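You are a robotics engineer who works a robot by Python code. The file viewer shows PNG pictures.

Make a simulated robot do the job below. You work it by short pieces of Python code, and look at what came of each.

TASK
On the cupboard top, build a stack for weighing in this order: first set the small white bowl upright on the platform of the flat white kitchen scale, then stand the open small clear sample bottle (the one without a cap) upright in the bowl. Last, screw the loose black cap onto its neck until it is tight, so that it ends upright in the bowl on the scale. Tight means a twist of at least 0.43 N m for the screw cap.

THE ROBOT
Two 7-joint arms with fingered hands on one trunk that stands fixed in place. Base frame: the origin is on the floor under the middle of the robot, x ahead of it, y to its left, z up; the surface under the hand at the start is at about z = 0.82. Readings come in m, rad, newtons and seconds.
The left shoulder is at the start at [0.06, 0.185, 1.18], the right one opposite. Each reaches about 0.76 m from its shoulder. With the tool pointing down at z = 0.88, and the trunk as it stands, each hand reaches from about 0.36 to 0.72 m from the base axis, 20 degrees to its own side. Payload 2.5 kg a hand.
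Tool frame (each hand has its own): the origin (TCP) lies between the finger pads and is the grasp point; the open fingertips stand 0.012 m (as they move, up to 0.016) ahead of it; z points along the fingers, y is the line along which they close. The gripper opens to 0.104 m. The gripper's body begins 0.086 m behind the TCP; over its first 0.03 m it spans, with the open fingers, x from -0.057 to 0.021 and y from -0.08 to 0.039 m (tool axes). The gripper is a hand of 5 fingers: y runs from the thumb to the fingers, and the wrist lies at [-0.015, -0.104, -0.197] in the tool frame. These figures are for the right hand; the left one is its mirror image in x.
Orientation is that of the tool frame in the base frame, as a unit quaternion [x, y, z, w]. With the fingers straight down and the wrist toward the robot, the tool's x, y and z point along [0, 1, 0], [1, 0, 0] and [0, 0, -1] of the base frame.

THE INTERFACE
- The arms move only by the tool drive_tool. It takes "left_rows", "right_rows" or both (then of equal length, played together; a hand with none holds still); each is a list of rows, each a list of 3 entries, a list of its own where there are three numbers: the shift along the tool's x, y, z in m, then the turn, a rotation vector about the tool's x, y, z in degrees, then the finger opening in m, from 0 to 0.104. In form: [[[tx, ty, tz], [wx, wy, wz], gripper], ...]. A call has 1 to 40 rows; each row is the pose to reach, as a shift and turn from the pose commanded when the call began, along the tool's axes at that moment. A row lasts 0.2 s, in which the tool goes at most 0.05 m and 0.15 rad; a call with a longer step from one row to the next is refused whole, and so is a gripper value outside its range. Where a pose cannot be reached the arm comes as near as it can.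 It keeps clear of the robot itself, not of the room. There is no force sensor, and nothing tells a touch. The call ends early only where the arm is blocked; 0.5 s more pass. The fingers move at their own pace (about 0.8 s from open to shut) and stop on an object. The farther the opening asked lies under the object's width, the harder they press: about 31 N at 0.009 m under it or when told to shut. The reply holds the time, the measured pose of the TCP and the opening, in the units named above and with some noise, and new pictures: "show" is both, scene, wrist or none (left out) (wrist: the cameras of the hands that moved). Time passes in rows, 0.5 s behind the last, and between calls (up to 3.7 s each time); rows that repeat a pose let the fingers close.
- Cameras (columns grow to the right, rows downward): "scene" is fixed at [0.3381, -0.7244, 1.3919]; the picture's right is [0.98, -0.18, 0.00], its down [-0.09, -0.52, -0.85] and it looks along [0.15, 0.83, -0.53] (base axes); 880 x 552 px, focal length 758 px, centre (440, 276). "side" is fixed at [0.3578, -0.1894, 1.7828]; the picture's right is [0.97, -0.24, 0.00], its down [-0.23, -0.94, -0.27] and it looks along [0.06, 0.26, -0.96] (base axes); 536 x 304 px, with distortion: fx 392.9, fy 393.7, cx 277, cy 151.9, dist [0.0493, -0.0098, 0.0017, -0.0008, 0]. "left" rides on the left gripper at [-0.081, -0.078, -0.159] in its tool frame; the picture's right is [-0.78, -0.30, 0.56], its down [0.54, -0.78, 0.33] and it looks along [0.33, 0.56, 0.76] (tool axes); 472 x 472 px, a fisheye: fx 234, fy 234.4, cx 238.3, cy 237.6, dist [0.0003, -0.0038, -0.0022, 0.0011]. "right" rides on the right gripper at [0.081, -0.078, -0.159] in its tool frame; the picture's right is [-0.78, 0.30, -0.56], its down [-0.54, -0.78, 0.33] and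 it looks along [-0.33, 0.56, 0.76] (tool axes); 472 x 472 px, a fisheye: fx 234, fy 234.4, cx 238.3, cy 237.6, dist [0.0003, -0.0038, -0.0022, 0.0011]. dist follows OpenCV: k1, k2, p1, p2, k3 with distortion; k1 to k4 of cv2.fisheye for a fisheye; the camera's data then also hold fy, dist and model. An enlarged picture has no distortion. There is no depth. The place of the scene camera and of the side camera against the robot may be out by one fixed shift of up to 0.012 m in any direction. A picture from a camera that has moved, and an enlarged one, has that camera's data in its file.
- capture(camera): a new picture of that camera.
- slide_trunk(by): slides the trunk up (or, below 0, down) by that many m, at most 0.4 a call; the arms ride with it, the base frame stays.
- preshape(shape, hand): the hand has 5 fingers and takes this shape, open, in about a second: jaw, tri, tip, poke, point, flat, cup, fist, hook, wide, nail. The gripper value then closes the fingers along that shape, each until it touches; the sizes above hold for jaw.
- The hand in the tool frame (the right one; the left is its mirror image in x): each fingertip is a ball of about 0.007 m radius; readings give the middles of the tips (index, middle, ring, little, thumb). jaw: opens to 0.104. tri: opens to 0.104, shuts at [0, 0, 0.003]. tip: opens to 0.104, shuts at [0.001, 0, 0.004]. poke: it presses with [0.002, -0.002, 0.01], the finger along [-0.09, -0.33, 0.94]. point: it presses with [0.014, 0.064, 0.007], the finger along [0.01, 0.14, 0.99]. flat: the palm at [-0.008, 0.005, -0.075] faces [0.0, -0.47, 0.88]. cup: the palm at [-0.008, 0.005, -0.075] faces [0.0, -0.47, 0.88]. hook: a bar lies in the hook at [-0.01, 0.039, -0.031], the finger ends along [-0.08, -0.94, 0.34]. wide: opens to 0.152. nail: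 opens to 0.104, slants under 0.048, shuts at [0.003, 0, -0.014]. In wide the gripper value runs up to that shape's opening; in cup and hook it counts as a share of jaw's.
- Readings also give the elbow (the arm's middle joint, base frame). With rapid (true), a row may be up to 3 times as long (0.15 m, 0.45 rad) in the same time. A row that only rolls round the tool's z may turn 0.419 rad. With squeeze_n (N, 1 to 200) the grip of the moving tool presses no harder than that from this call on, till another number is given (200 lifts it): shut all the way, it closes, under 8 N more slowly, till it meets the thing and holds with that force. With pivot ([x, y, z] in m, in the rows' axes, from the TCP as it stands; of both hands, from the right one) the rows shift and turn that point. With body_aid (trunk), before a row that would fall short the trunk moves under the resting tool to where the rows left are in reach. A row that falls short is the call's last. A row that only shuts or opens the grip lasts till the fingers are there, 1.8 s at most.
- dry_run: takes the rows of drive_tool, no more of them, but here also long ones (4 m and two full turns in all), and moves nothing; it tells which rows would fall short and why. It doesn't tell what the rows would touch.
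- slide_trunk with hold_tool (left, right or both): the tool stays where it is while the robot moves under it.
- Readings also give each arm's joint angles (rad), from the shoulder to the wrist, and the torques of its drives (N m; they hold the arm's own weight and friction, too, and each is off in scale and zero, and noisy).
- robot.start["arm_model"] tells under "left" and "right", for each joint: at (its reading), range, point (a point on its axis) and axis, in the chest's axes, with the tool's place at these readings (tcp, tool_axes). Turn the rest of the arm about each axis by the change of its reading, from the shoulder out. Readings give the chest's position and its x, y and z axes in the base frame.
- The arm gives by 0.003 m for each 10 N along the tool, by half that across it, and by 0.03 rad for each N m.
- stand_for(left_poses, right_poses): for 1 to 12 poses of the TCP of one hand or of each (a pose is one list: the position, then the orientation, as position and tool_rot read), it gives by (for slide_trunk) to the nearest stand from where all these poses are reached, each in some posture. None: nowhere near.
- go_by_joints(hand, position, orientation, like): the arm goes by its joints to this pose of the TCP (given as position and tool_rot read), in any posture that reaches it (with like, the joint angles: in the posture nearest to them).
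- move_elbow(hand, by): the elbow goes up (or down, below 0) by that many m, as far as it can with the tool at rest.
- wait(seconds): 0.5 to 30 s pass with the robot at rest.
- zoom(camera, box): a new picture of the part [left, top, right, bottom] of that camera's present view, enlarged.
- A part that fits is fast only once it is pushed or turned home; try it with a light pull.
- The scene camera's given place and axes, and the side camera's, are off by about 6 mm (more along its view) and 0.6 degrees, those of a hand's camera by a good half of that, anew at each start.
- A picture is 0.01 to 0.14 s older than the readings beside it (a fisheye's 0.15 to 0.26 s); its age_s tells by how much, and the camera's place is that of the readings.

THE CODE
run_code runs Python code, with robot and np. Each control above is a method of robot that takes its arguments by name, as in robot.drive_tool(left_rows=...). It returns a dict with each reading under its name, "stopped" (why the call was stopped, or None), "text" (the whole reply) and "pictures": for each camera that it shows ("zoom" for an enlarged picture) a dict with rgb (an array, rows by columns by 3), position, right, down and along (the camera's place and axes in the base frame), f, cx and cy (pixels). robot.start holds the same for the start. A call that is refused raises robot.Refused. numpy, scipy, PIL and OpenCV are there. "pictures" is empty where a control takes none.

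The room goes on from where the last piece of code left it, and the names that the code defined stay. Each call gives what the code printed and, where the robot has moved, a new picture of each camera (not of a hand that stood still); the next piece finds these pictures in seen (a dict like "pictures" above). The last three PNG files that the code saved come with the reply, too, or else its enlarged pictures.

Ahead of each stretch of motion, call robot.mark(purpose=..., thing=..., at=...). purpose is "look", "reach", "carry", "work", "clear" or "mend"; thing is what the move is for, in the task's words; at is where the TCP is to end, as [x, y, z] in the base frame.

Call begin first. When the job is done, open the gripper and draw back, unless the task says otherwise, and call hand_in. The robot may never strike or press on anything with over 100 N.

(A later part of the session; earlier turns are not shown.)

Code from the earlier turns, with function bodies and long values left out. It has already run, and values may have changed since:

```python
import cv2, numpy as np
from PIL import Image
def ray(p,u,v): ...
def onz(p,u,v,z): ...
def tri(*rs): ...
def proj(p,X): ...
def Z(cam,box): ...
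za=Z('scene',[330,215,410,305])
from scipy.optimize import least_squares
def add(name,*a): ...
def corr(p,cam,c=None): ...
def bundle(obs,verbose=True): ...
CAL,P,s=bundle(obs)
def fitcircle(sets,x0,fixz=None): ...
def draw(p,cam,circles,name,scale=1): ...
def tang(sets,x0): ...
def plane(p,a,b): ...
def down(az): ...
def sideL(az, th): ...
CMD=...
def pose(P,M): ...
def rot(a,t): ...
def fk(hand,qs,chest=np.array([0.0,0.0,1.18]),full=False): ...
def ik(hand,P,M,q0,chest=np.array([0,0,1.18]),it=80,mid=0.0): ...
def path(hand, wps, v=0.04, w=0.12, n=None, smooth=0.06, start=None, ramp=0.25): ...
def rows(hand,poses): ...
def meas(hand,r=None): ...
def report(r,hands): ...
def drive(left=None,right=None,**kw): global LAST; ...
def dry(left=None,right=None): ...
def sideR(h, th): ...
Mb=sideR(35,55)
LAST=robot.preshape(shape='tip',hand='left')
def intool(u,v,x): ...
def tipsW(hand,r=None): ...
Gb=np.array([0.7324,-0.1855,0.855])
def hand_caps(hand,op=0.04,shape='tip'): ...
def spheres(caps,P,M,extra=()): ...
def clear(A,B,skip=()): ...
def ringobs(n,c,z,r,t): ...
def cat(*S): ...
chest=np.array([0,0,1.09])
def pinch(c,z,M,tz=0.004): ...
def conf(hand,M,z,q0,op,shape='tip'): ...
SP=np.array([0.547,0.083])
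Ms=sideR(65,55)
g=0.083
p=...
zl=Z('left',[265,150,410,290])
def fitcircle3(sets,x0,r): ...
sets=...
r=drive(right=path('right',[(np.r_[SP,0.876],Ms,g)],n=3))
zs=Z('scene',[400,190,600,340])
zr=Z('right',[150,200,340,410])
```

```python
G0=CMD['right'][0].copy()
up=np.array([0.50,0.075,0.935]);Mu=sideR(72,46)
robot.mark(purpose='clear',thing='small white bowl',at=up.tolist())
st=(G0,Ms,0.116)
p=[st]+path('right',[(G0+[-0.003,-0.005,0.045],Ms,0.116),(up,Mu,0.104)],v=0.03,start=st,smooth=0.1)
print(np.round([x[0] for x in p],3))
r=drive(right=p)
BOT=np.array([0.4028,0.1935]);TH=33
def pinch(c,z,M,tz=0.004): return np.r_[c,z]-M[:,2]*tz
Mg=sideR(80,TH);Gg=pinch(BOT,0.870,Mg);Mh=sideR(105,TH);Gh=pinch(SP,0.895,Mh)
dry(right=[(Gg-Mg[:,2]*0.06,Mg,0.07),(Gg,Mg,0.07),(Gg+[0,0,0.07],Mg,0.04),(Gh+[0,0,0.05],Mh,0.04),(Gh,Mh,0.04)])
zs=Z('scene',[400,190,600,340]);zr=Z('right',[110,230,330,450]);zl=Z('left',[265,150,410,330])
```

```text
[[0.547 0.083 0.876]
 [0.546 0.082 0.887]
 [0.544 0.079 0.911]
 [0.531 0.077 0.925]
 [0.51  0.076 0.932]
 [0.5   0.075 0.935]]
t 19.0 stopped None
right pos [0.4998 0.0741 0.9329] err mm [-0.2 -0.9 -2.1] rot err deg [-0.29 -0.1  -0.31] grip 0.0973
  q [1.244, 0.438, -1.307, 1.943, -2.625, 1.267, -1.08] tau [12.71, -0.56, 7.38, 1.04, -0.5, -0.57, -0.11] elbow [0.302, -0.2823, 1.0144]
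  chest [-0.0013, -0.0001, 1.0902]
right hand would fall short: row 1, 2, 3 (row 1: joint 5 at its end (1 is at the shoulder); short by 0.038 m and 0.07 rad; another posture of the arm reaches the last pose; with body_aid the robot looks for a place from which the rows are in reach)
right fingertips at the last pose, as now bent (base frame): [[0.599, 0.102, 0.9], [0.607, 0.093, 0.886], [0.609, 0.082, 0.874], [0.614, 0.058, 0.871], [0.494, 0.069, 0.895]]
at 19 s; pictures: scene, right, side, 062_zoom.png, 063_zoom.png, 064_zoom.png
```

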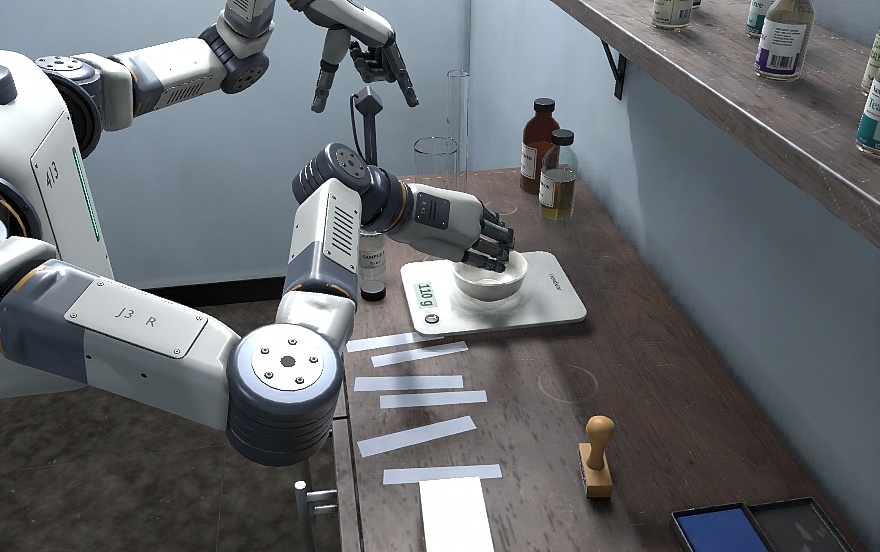

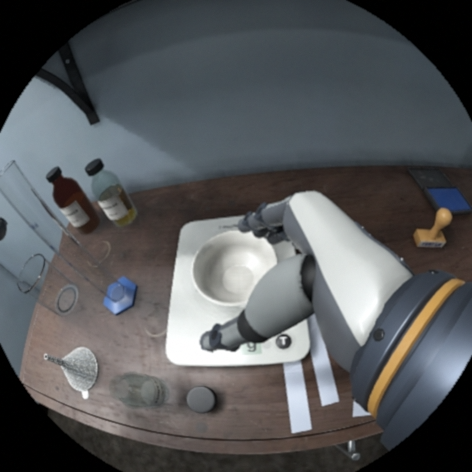

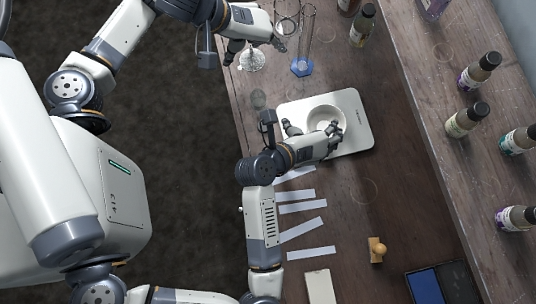

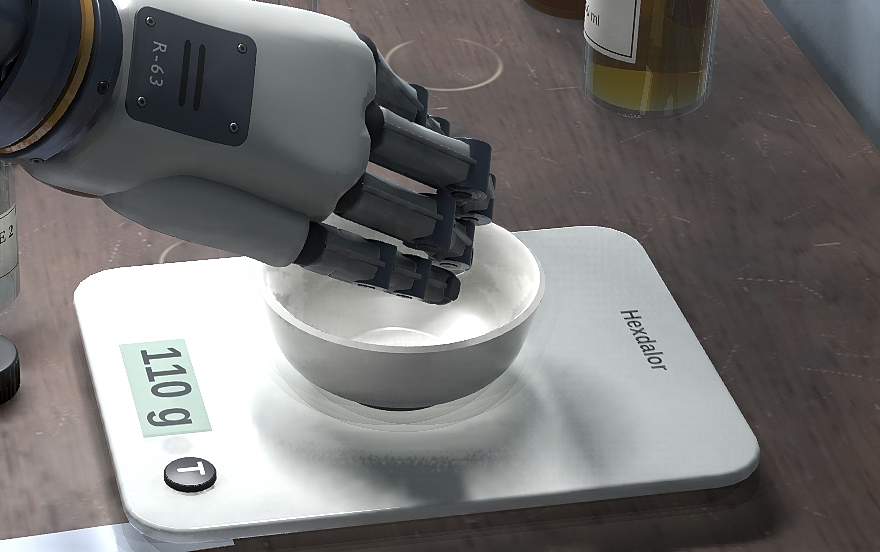

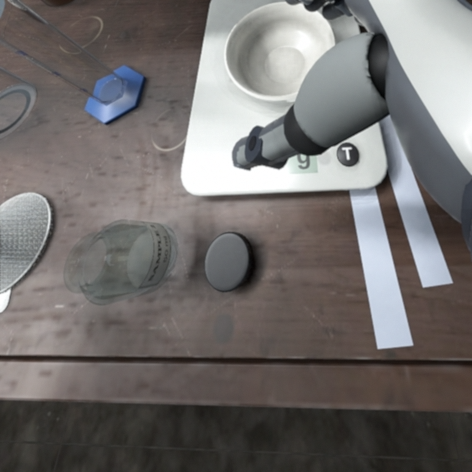

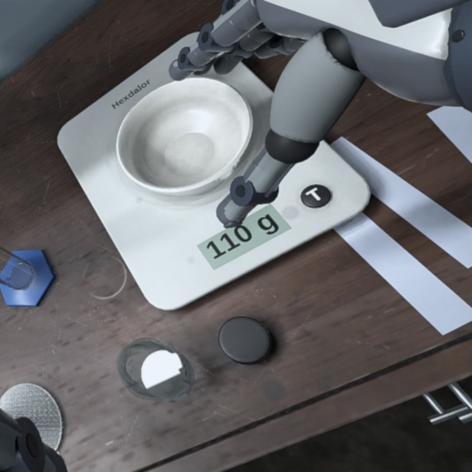

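```python
sets=[('scene',zs,[(261,275),(290,318),(350,343),(420,353),(490,338),(535,303),(546,275),(525,240)]),('right',zr,[(224,60),(238,22),(275,2),(240,88),(280,102),(334,35)]),('left',zl,[(116,148),(130,110),(165,85),(200,77),(240,93),(253,122),(238,160),(205,186),(168,194),(130,178)])]
print('rim',fitcircle(sets,[0.547,0.083,0.88,0.05]))
for s_ in sets:print(s_[0],fitcircle([s_],[0.547,0.083,0.88,0.05],fixz=0.8807))
print('bottom',fitcircle([('right',zr,[(263,66),(283,45),(304,62),(285,83)]),('left',zl,[(165,157),(192,133),(214,150),(188,173)])],[0.547,0.083,0.845,0.02]))
print('bottle',tang([('right',zr,[(125,220),(150,223),(105,304),(145,293)]),('scene',za,[(343,160),(355,335),(530,150),(538,325)])],[0.4,0.19,0.02]))
print('cap',fitcircle([('right',zr,[(205,264),(231,233),(249,260),(225,291)]),('left',zl,[(218,337),(240,317),(269,343),(248,363)]),('scene',za,[(384,437),(459,397),(535,436),(459,477)])],[0.4,0.13,0.835,0.016]))
qR=np.array(LAST['right_joint angles'])
for h in (90,100,105,110):
  for back in (0.05,0):
    M_=sideR(h,TH);x,e1,e2=ik('right',pinch(BOT,0.870,M_)-M_[:,2]*back,M_,qR,chest,mid=0.3);print(h,back,np.round(x,2),round(e1,4),round(e2,3),np.round(fk('right',x,chest,full=True)[2][[3,5]],3).tolist())
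for h in (92,100,105):
    Mg=sideR(h,TH);Gg=pinch(BOT,0.870,Mg)
    dry(right=[(Gg-Mg[:,2]*0.05,Mg,0.07),(Gg,Mg,0.07),(Gg+[0,0,0.07],Mg,0.04),(Gh+[0,0,0.05],Mh,0.04),(Gh,Mh,0.04)])
cs=[(*BOT,0.824,0.021),(*BOT,0.874,0.021),(*BOT,0.897,0.0138),(0.4001,0.1311,0.8333,0.0162)]
draw(zr,'right',cs,'a.png',2);draw(zl,'left',cs,'b.png',2)
```

```text
rim (array([0.5459, 0.0838, 0.881 , 0.0499]), np.float64(0.00158))
scene (array([0.5473, 0.0839, 0.88  , 0.0494]), np.float64(0.00073))
right (array([0.5481, 0.0836, 0.882 , 0.05  ]), np.float64(0.0007))
left (array([0.5437, 0.0838, 0.881 , 0.05  ]), np.float64(0.00045))
bottom (array([0.5446, 0.0839, 0.8505, 0.0195]), np.float64(0.00174))
bottle (array([0.4039, 0.2044, 0.0216]), array([ 0.001 ,  0.0009,  0.0001, -0.0004,  0.0001,  0.0001, -0.0009,
       -0.0009]))
cap (array([0.4   , 0.1299, 0.8339, 0.0161]), np.float64(0.00103))
90 0.05 [ 0.78  0.38 -1.17  2.08 -2.85  0.99 -1.27] 0.0 0.0 [[0.248, -0.268, 0.913], [0.298, -0.025, 0.994]]
90 0 [ 0.54  0.17 -0.97  1.91 -2.86  1.01 -1.59] 0.0225 0.056 [[0.208, -0.215, 0.865], [0.314, 0.001, 0.966]]
100 0.05 [ 0.86  0.43 -1.16  1.96 -2.53  0.79 -1.53] 0.0 0.0 [[0.258, -0.28, 0.931], [0.338, -0.04, 0.994]]
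100 0 [ 0.79  0.28 -1.19  1.85 -2.68  0.78 -1.52] 0.0 0.0 [[0.254, -0.241, 0.909], [0.331, 0.001, 0.967]]
105 0.05 [ 0.97  0.46 -1.23  1.89 -2.35  0.67 -1.64] 0.0 0.0 [[0.27, -0.287, 0.953], [0.359, -0.045, 0.994]]
105 0 [ 0.87  0.31 -1.24  1.8  -2.51  0.69 -1.62] 0.0 0.0 [[0.265, -0.248, 0.925], [0.348, -0.004, 0.967]]
110 0.05 [ 1.11  0.47 -1.36  1.8  -2.12  0.53 -1.78] 0.0 0.0 [[0.285, -0.291, 0.982], [0.38, -0.048, 0.994]]
110 0 [ 0.98  0.33 -1.33  1.73 -2.31  0.57 -1.73] 0.0 0.0 [[0.28, -0.254, 0.949], [0.365, -0.008, 0.967]]
right hand would fall short: row 2 (row 2: joint 5 at its end (1 is at the shoulder); short by 0.019 m and 0.0 rad; another posture of the arm reaches the last pose; with body_aid the robot looks for a place from which the rows are in reach)
right fingertips at the last pose, as now bent (base frame): [[0.601, 0.101, 0.9], [0.606, 0.093, 0.886], [0.609, 0.082, 0.874], [0.614, 0.058, 0.871], [0.49, 0.067, 0.896]]
every row is in reach
right fingertips at the last pose, as now bent (base frame): [[0.601, 0.101, 0.9], [0.606, 0.093, 0.886], [0.609, 0.082, 0.874], [0.614, 0.058, 0.871], [0.49, 0.067, 0.896]]
every row is in reach
right fingertips at the last pose, as now bent (base frame): [[0.601, 0.101, 0.9], [0.606, 0.093, 0.886], [0.609, 0.082, 0.874], [0.614, 0.058, 0.871], [0.49, 0.067, 0.896]]
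at 19 s; pictures: scene, side, a.png, b.png
```

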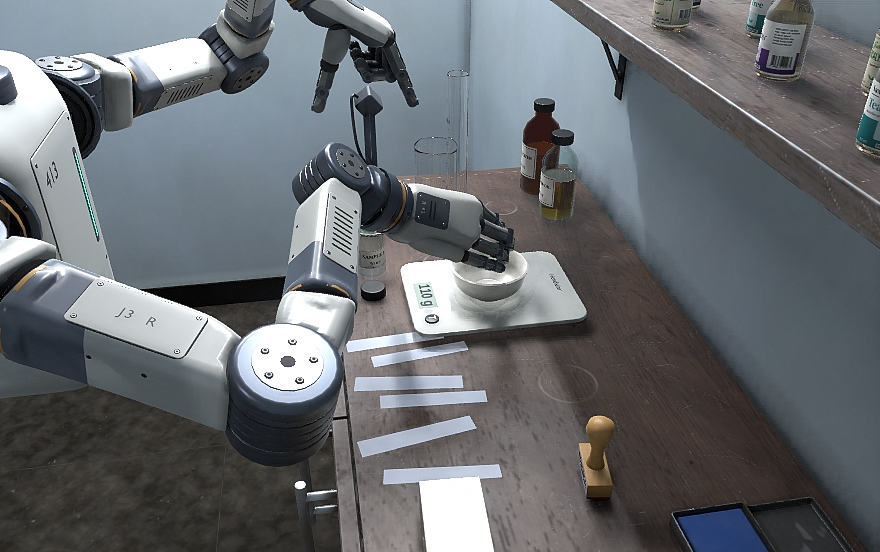

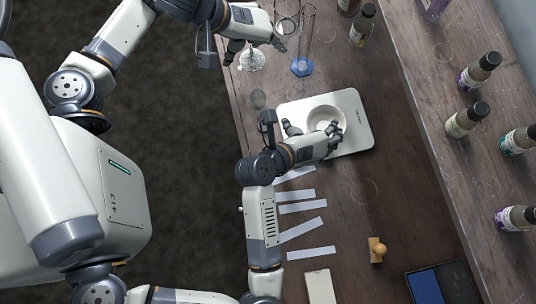

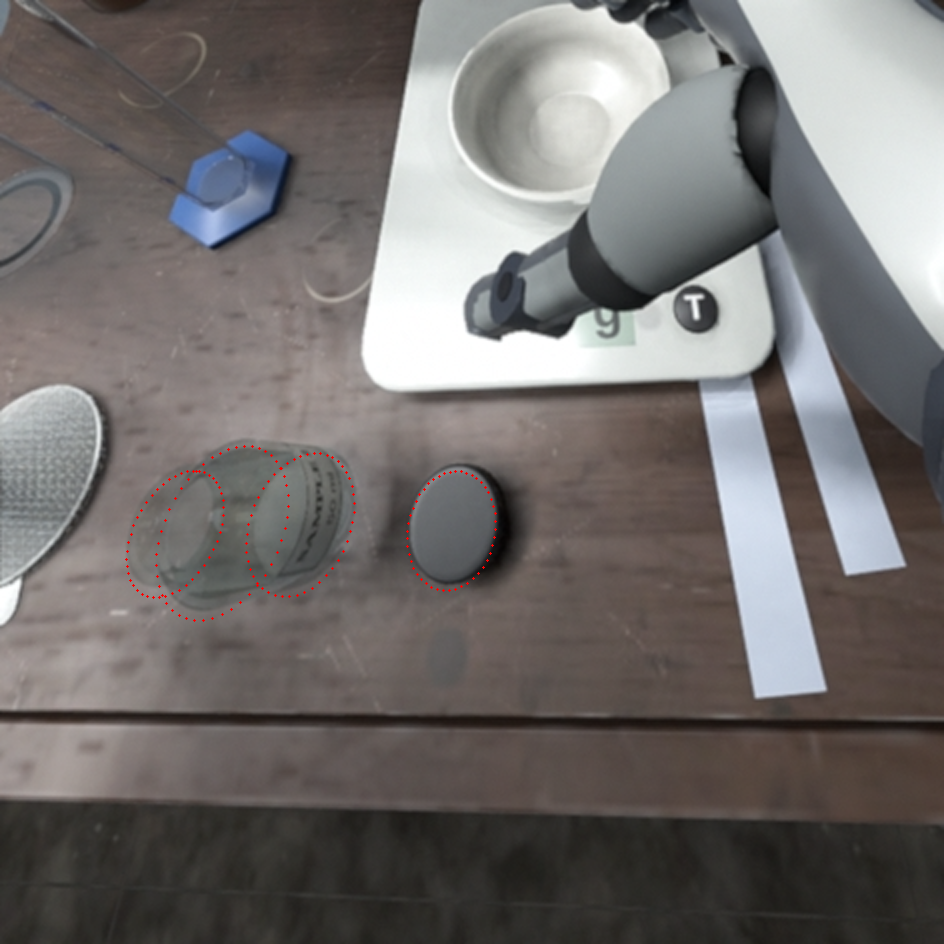

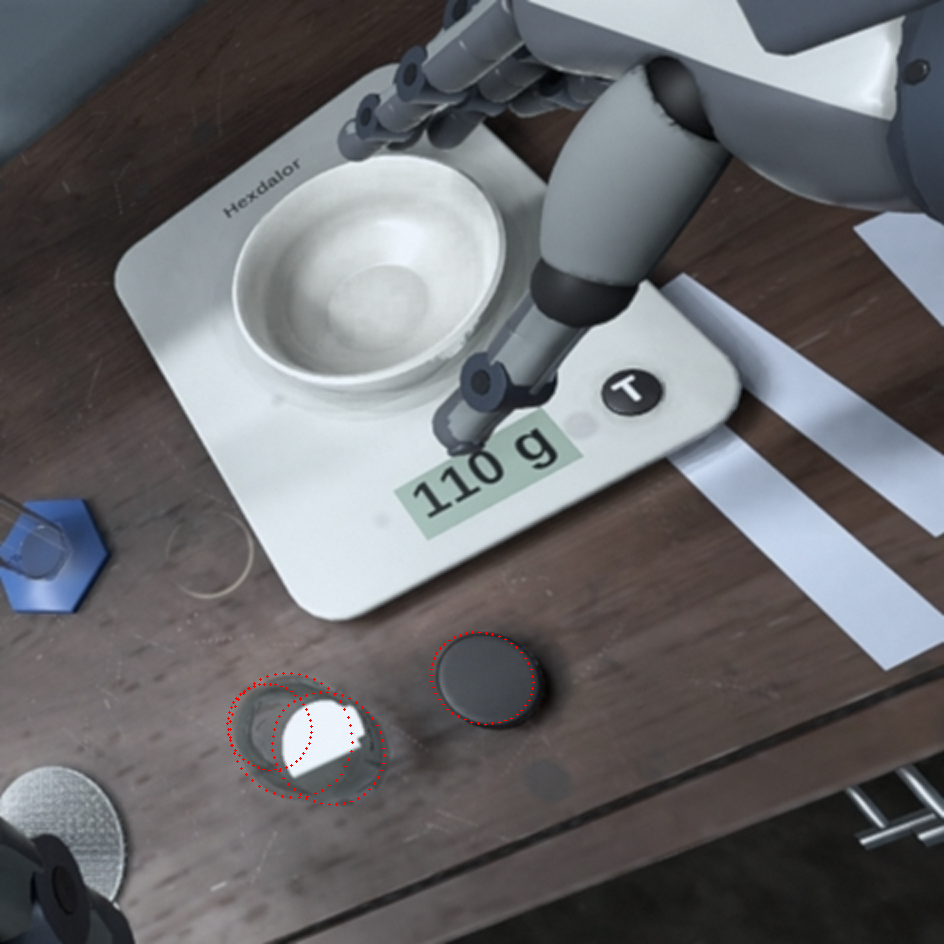

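```python
BOT=np.array([0.4032,0.1930]);Mg=sideR(103,TH);Gg=pinch(BOT,0.870,Mg)
robot.mark(purpose='reach',thing='open small clear sample bottle',at=Gg.tolist())
LAST=robot.preshape(shape='tip',hand='right');CMD['right'][2]=0.104
preg=Gg-Mg[:,2]*0.035
p=path('right',[(np.array([0.432,0.125,0.922]),sideR(97,36),0.075),(preg,Mg,0.068)],v=0.03,w=0.11,smooth=0.12)
print(np.round([x[0] for x in p],3))
r=drive(right=p);print(r['right_fingertips'])
zr=Z('right',[150,180,330,370]);zl=Z('left',[270,240,390,360]);zsd=Z('side',[215,70,305,140])
```

```text
[[0.496 0.078 0.934]
 [0.486 0.085 0.932]
 [0.472 0.095 0.93 ]
 [0.459 0.105 0.927]
 [0.446 0.116 0.924]
 [0.433 0.128 0.918]
 [0.422 0.143 0.906]
 [0.414 0.156 0.896]
 [0.411 0.161 0.891]]
t 22.5 stopped None
right pos [0.4104 0.1615 0.8915] err mm [-0.2  0.4  0.3] rot err deg [-0.06  0.17 -0.06] grip 0.0663
  q [1.068, 0.445, -1.393, 1.895, -2.522, 0.628, -1.372] tau [11.67, -0.76, 7.59, 2.81, -0.24, -0.97, -0.05] elbow [0.2829, -0.2835, 0.9713]
  chest [-0.0013, -0.0001, 1.0902]
[[0.0001, 0.0399, 0.0048], [-0.0084, -0.004, -0.0469], [-0.0248, -0.0072, -0.0559], [-0.0354, -0.0089, -0.0623], [-0.0008, -0.0421, 0.0027]]
at 22 s; pictures: scene, right, side, 072_zoom.png, 073_zoom.png, 074_zoom.png
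```

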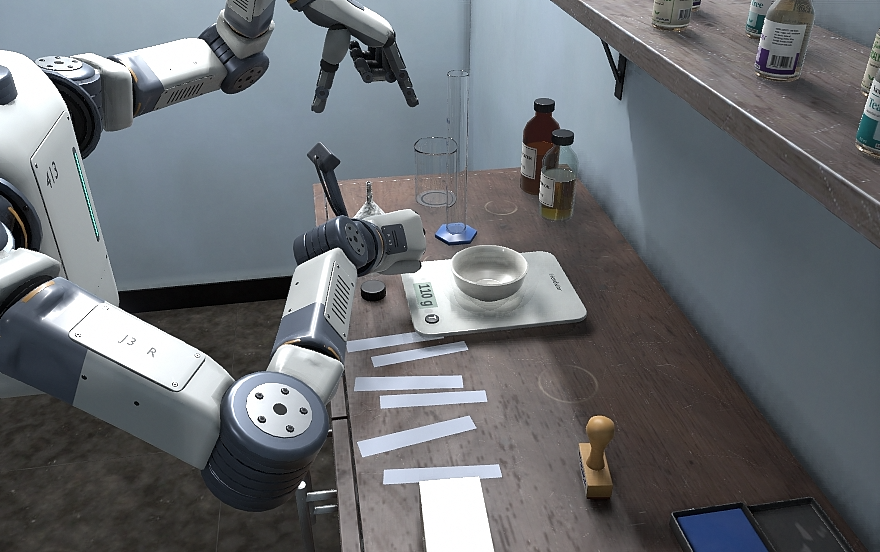

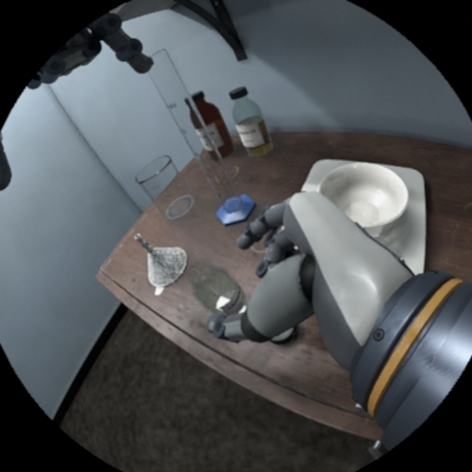

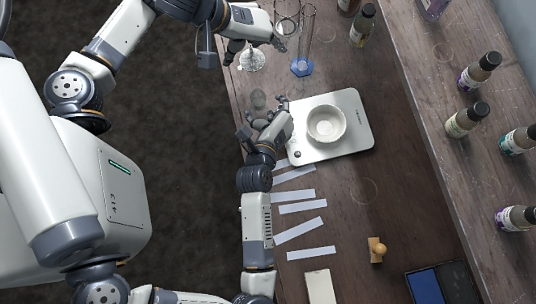

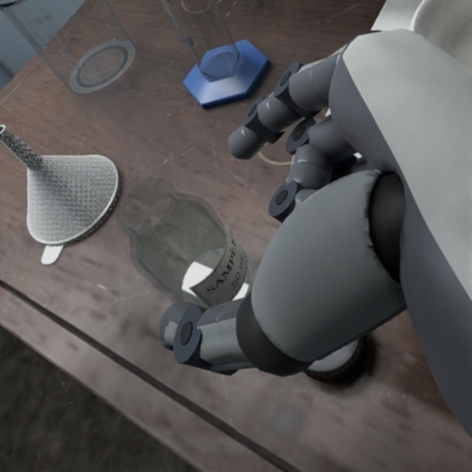

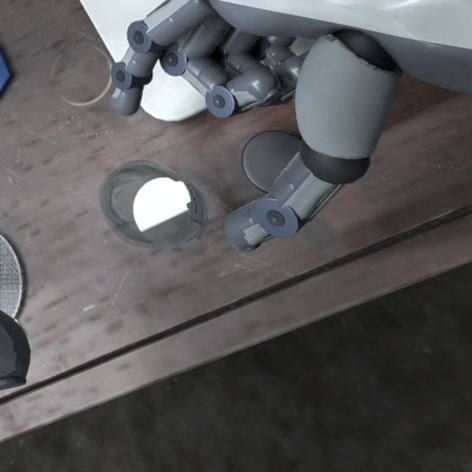

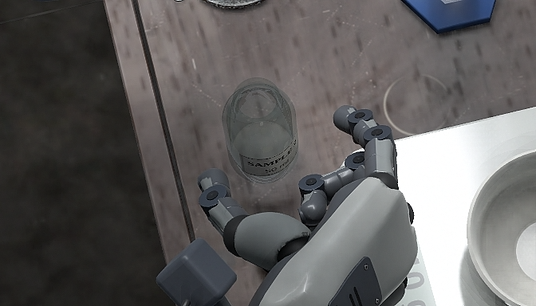

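```python
def overlay(p,cam,circles,balls,name,scale=2,gain=1.0):
    im=np.clip(p['rgb']*gain,0,255).astype(np.uint8);q=corr(p,cam)
    im=cv2.resize(im,None,fx=scale,fy=scale,interpolation=cv2.INTER_CUBIC)
    t=np.linspace(0,2*np.pi,48)
    def dots(X,col):
        for a in proj(q,X): cv2.circle(im,(int(round((a[0]+.5)*scale-.5)),int(round((a[1]+.5)*scale-.5))),1,col,-1)
    for x,y,z,r in circles: dots(np.stack([x+r*np.cos(t),y+r*np.sin(t),z+0*t],1),(255,0,0))
    for c,r in balls:
        d=c-q['position'];d/=np.linalg.norm(d);a=np.cross(d,[0.3,0.5,0.1]);a/=np.linalg.norm(a);b=np.cross(d,a)
        dots(c+r*(np.outer(np.cos(t[::2]),a)+np.outer(np.sin(t[::2]),b)),(0,255,0))
    Image.fromarray(im).save(name)
T=tipsW('right');balls=[(T[0],0.007),(T[4],0.008)]
cs=[(*BOT,0.824,0.021),(*BOT,0.874,0.021),(*BOT,0.897,0.0138)]
overlay(zr,'right',cs,balls,'a.png',2,1.3);overlay(zl,'left',cs,balls,'b.png',2,1.3);overlay(zsd,'side',cs,balls,'c.png',2,1.4)
```

```text
at 22 s; pictures: a.png, b.png, c.png
```

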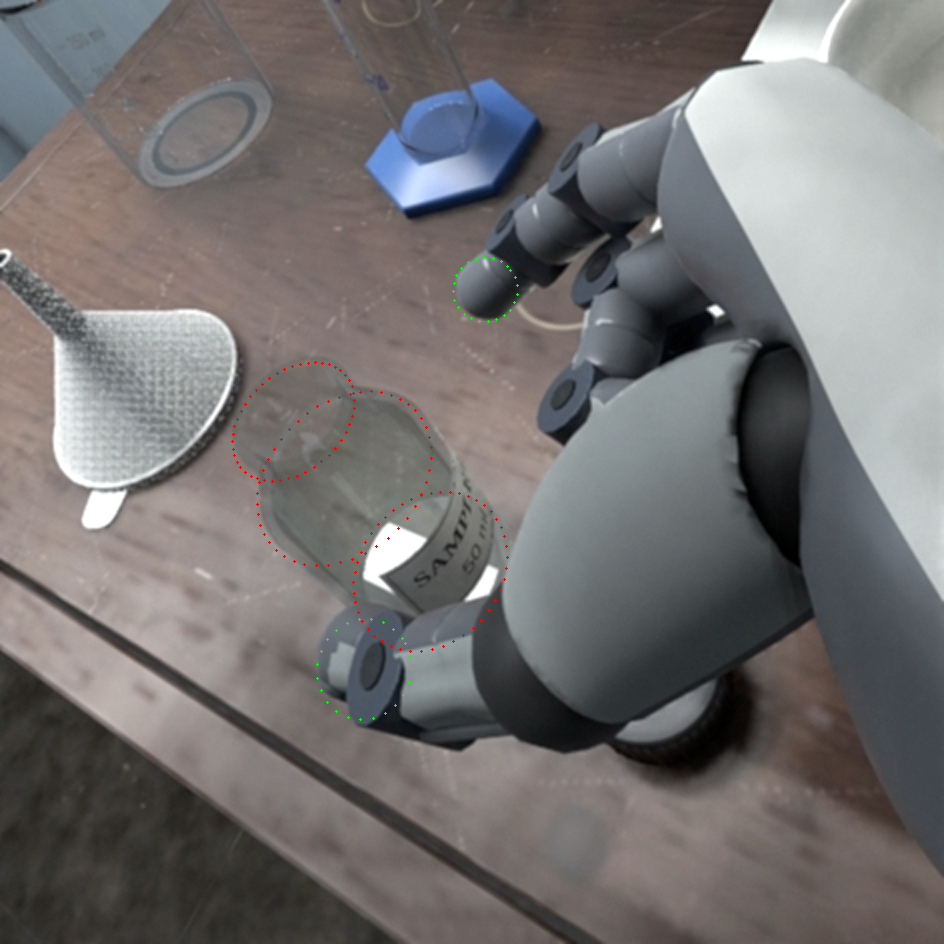

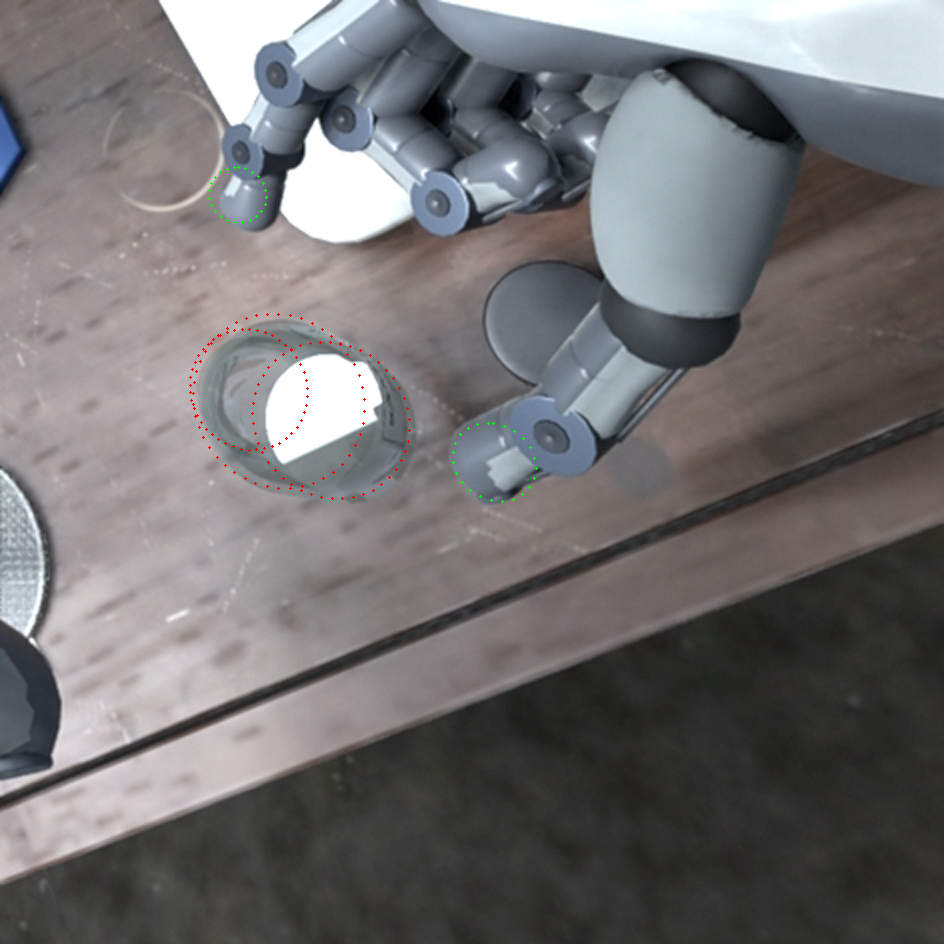

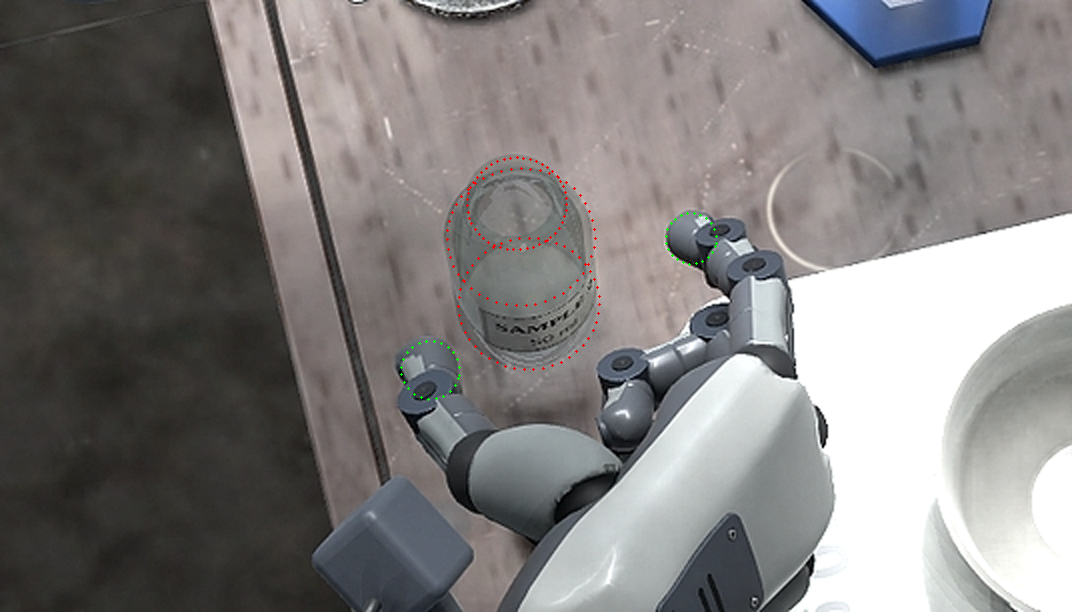

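```python
Gg=pinch(BOT,0.8695,Mg)
robot.mark(purpose='reach',thing='open small clear sample bottle',at=Gg.tolist())
p=path('right',[(Gg,Mg,0.058)],n=4)+[(Gg,Mg,0.058),(Gg,Mg,0.028)]
r=drive(right=p,squeeze_n=15);print(r['right_fingertips']);print(tipsW('right').round(4))
zr=Z('right',[180,200,310,350]);zl=Z('left',[270,240,390,360]);zsd=Z('side',[215,70,305,140])
T=tipsW('right');balls=[(T[0],0.007),(T[4],0.008)]
overlay(zr,'right',cs,balls,'a.png',2,1.3);overlay(zl,'left',cs,balls,'b.png',2,1.3);overlay(zsd,'side',cs,balls,'c.png',2,1.4)
```

```text
t 24.8 stopped None
right pos [0.4028 0.1893 0.8707] err mm [-1.2 -0.4 -1. ] rot err deg [-0.16  0.13 -0.17] grip 0.0385
  q [0.997, 0.337, -1.396, 1.822, -2.635, 0.646, -1.344] tau [11.6, -2.39, 7.38, 3.01, -0.25, -1.17, -0.09] elbow [0.2819, -0.2564, 0.951]
  chest [-0.0013, -0.0001, 1.0902]
[[-0.0002, 0.025, 0.0026], [-0.0095, -0.0045, -0.0522], [-0.0248, -0.0068, -0.0597], [-0.0363, -0.0075, -0.0655], [-0.0003, -0.0256, 0.0037]]
[[0.4267 0.1969 0.869 ]
 [0.4093 0.1406 0.8913]
 [0.4103 0.1258 0.8826]
 [0.4121 0.1148 0.8761]
 [0.3772 0.1865 0.8685]]
at 25 s; pictures: scene, right, side, a.png, b.png, c.png
```

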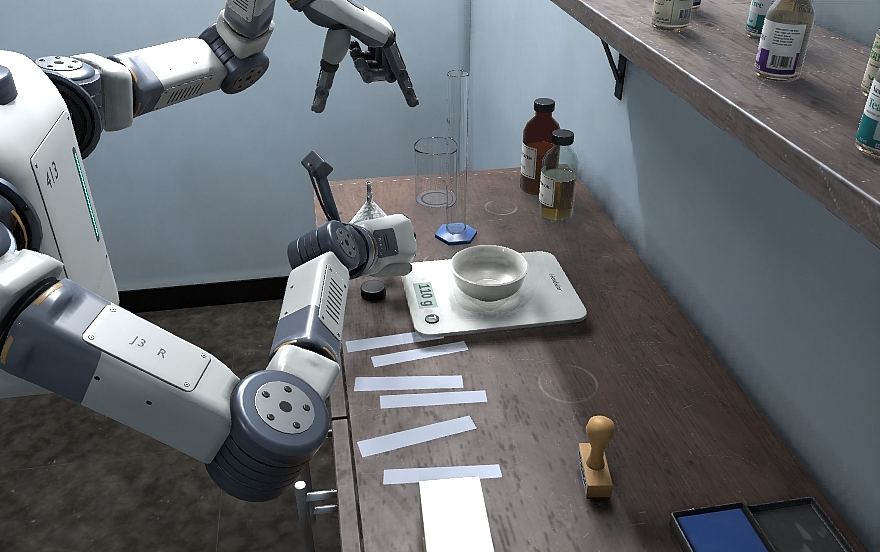

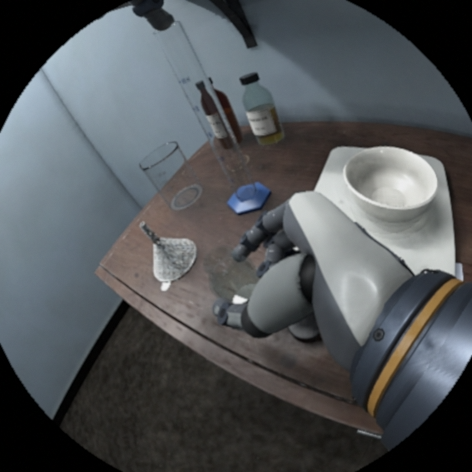

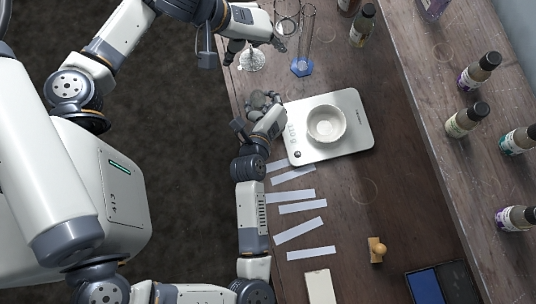

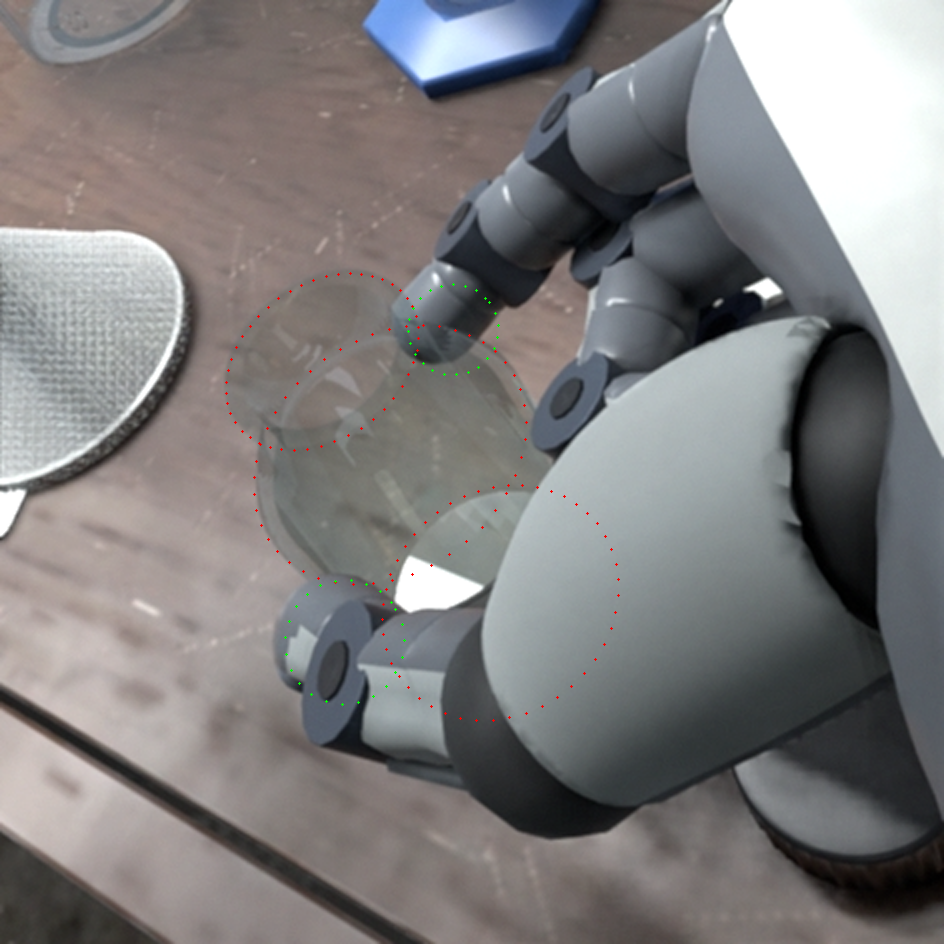

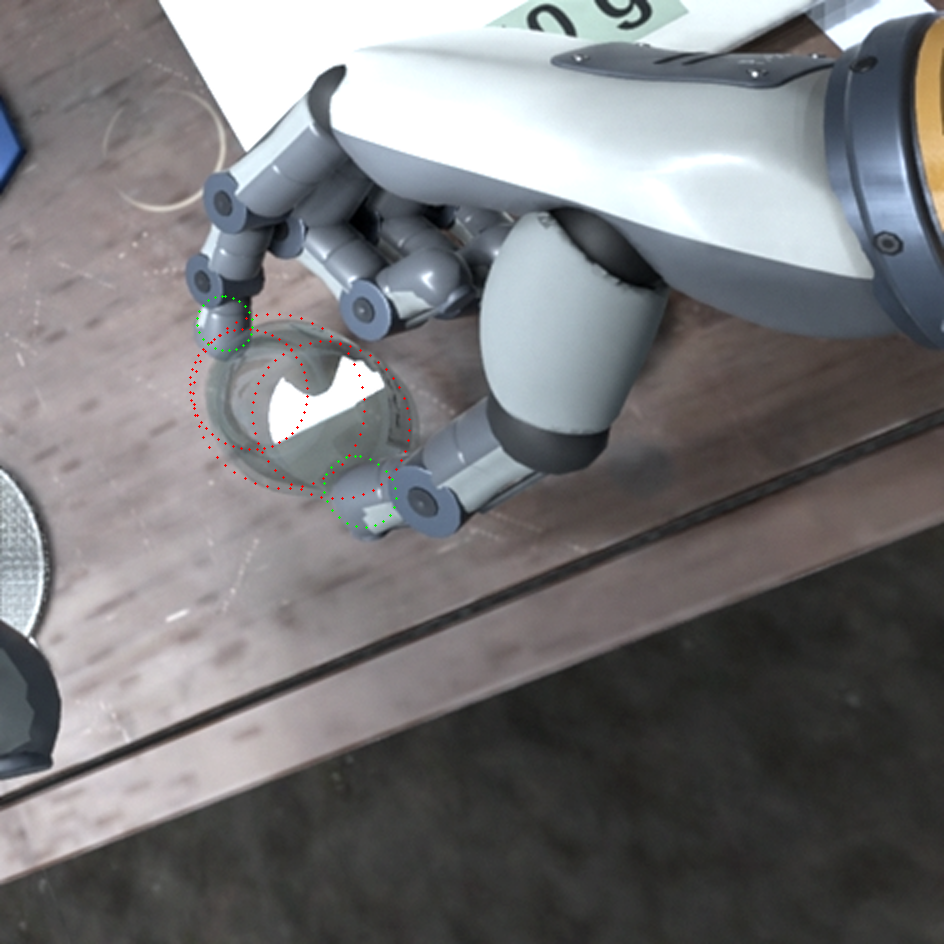

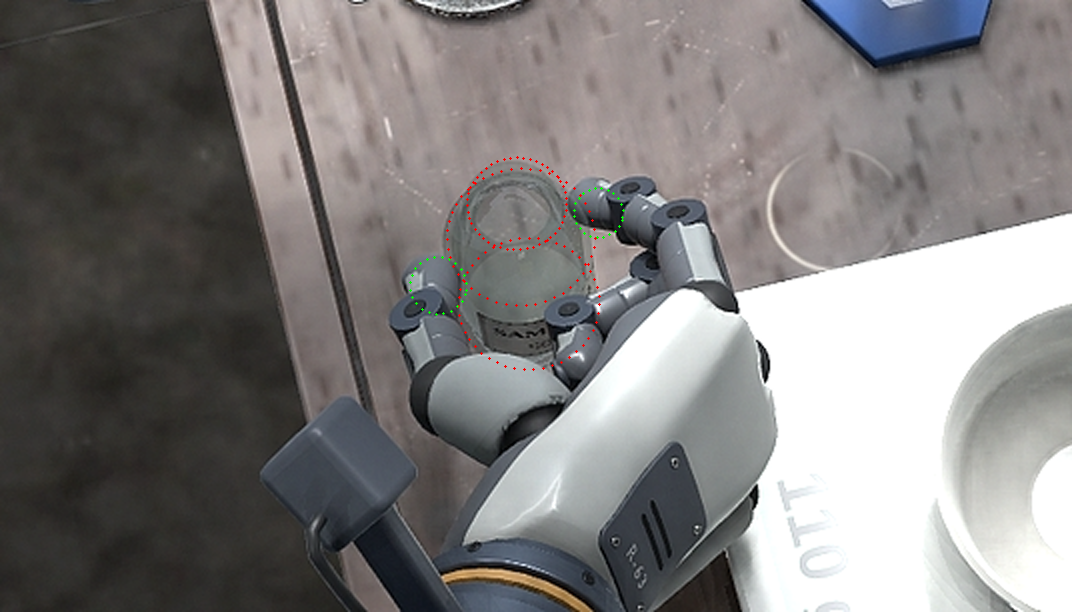

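```python
def r2(p,c,u,v,s=2): return ray(corr(p,c),(u+.5)/s-.5,(v+.5)/s-.5)
it=tri(r2(zr,'right',431,323),r2(zl,'left',222-5,329-5),r2(zsd,'side',594,202));print(it,np.linalg.norm(it[0][:2]-BOT))
tt=tri(r2(zr,'right',335,636),r2(zl,'left',364-3,500-3),r2(zsd,'side',432,283));print(tt,np.linalg.norm(tt[0][:2]-BOT))
PR,MR=meas('right')
for n,a,b,c in [('iDIP',(458,218),(202,280),(633,188)),('iPIP',(554,111),(221,201),(680,212)),('mDIP',(566,398),(364,308),(568,311)),('tIP',(334,670),(423,502),(420,308))]:
    X=tri(r2(zr,'right',*a),r2(zl,'left',b[0]-4,b[1]-4),r2(zsd,'side',*c));print(n,np.round(MR.T@(X[0]-PR),4),np.round(X[0],4),np.round(X[1],4))
print(np.round(MR.T@(it[0]-PR),4),np.round(MR.T@(tt[0]-PR),4))
Image.fromarray(np.clip(cv2.resize(zr['rgb'][110:330,90:310],None,fx=4,fy=4,interpolation=cv2.INTER_CUBIC)*2.2-130,0,255).astype(np.uint8)).save('a.png')
```

```text
(array([0.42590584, 0.19856236, 0.87226075]), [0.0007799190549591976, 0.0007974184292838745, 0.00032840676162812743]) 0.02337723625108189
(array([0.37588087, 0.18599947, 0.8720829 ]), [0.000691851713074796, 0.00044334418630553364, 0.00025043906955187465]) 0.028201815655943957
iDIP [ 0.0113  0.0335 -0.0106] [0.4361 0.1941 0.8859] [0.0001 0.0006 0.0006]
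iPIP [ 0.0147  0.0391 -0.0353] [0.4458 0.1771 0.9022] [0.0001 0.0003 0.0003]
mDIP [ 0.0012  0.0008 -0.0356] [0.4101 0.1611 0.8911] [0.0002 0.0003 0.0004]
tIP [ 0.0107 -0.0365 -0.0184] [0.3694 0.1719 0.8899] [0.0002 0.0012 0.001 ]
[0.0035 0.0246 0.0024] [ 0.0026 -0.027   0.0016]
at 25 s; pictures: a.png
```

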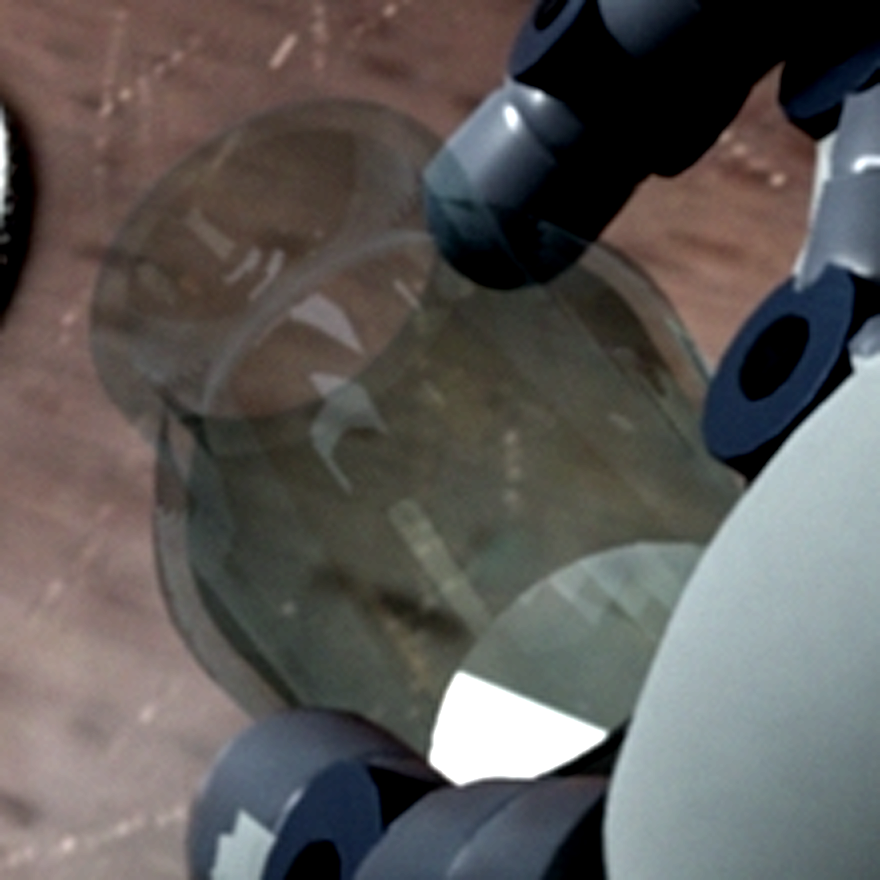

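```python
SP=np.array([0.547,0.0838]);g=0.028
robot.mark(purpose='carry',thing='open small clear sample bottle',at=pinch(SP,0.895,Mg).tolist())
zr0=zr
r=drive(right=path('right',[(Gg+[0,0,0.02],Mg,g)],n=3));print(r['right_fingertips'])
zr=Z('right',[180,200,310,350]);zs=Z('scene',[320,180,440,305])
a=np.concatenate([zr0['rgb'],zr['rgb']],1);Image.fromarray(np.clip(cv2.resize(a,None,fx=1.5,fy=1.5,interpolation=cv2.INTER_CUBIC)*1.5-30,0,255).astype(np.uint8)).save('a.png');Image.fromarray(zs['rgb']).save('b.png')
```

```text
t 25.9 stopped None
right pos [0.4033 0.1912 0.8918] err mm [-0.7  1.5  0.1] rot err deg [-0.16  0.13 -0.17] grip 0.0377
  q [1.042, 0.335, -1.379, 1.854, -2.59, 0.693, -1.339] tau [12.35, -2.6, 7.76, 2.98, -0.21, -1.05, -0.06] elbow [0.2867, -0.2542, 0.9594]
  chest [-0.0013, -0.0001, 1.0902]
[[0.0008, 0.0245, 0.0038], [-0.01, -0.0035, -0.0579], [-0.0244, -0.0048, -0.0646], [-0.0374, -0.0064, -0.0695], [-0.0003, -0.0256, 0.0037]]
at 26 s; pictures: scene, right, side, a.png, b.png
```

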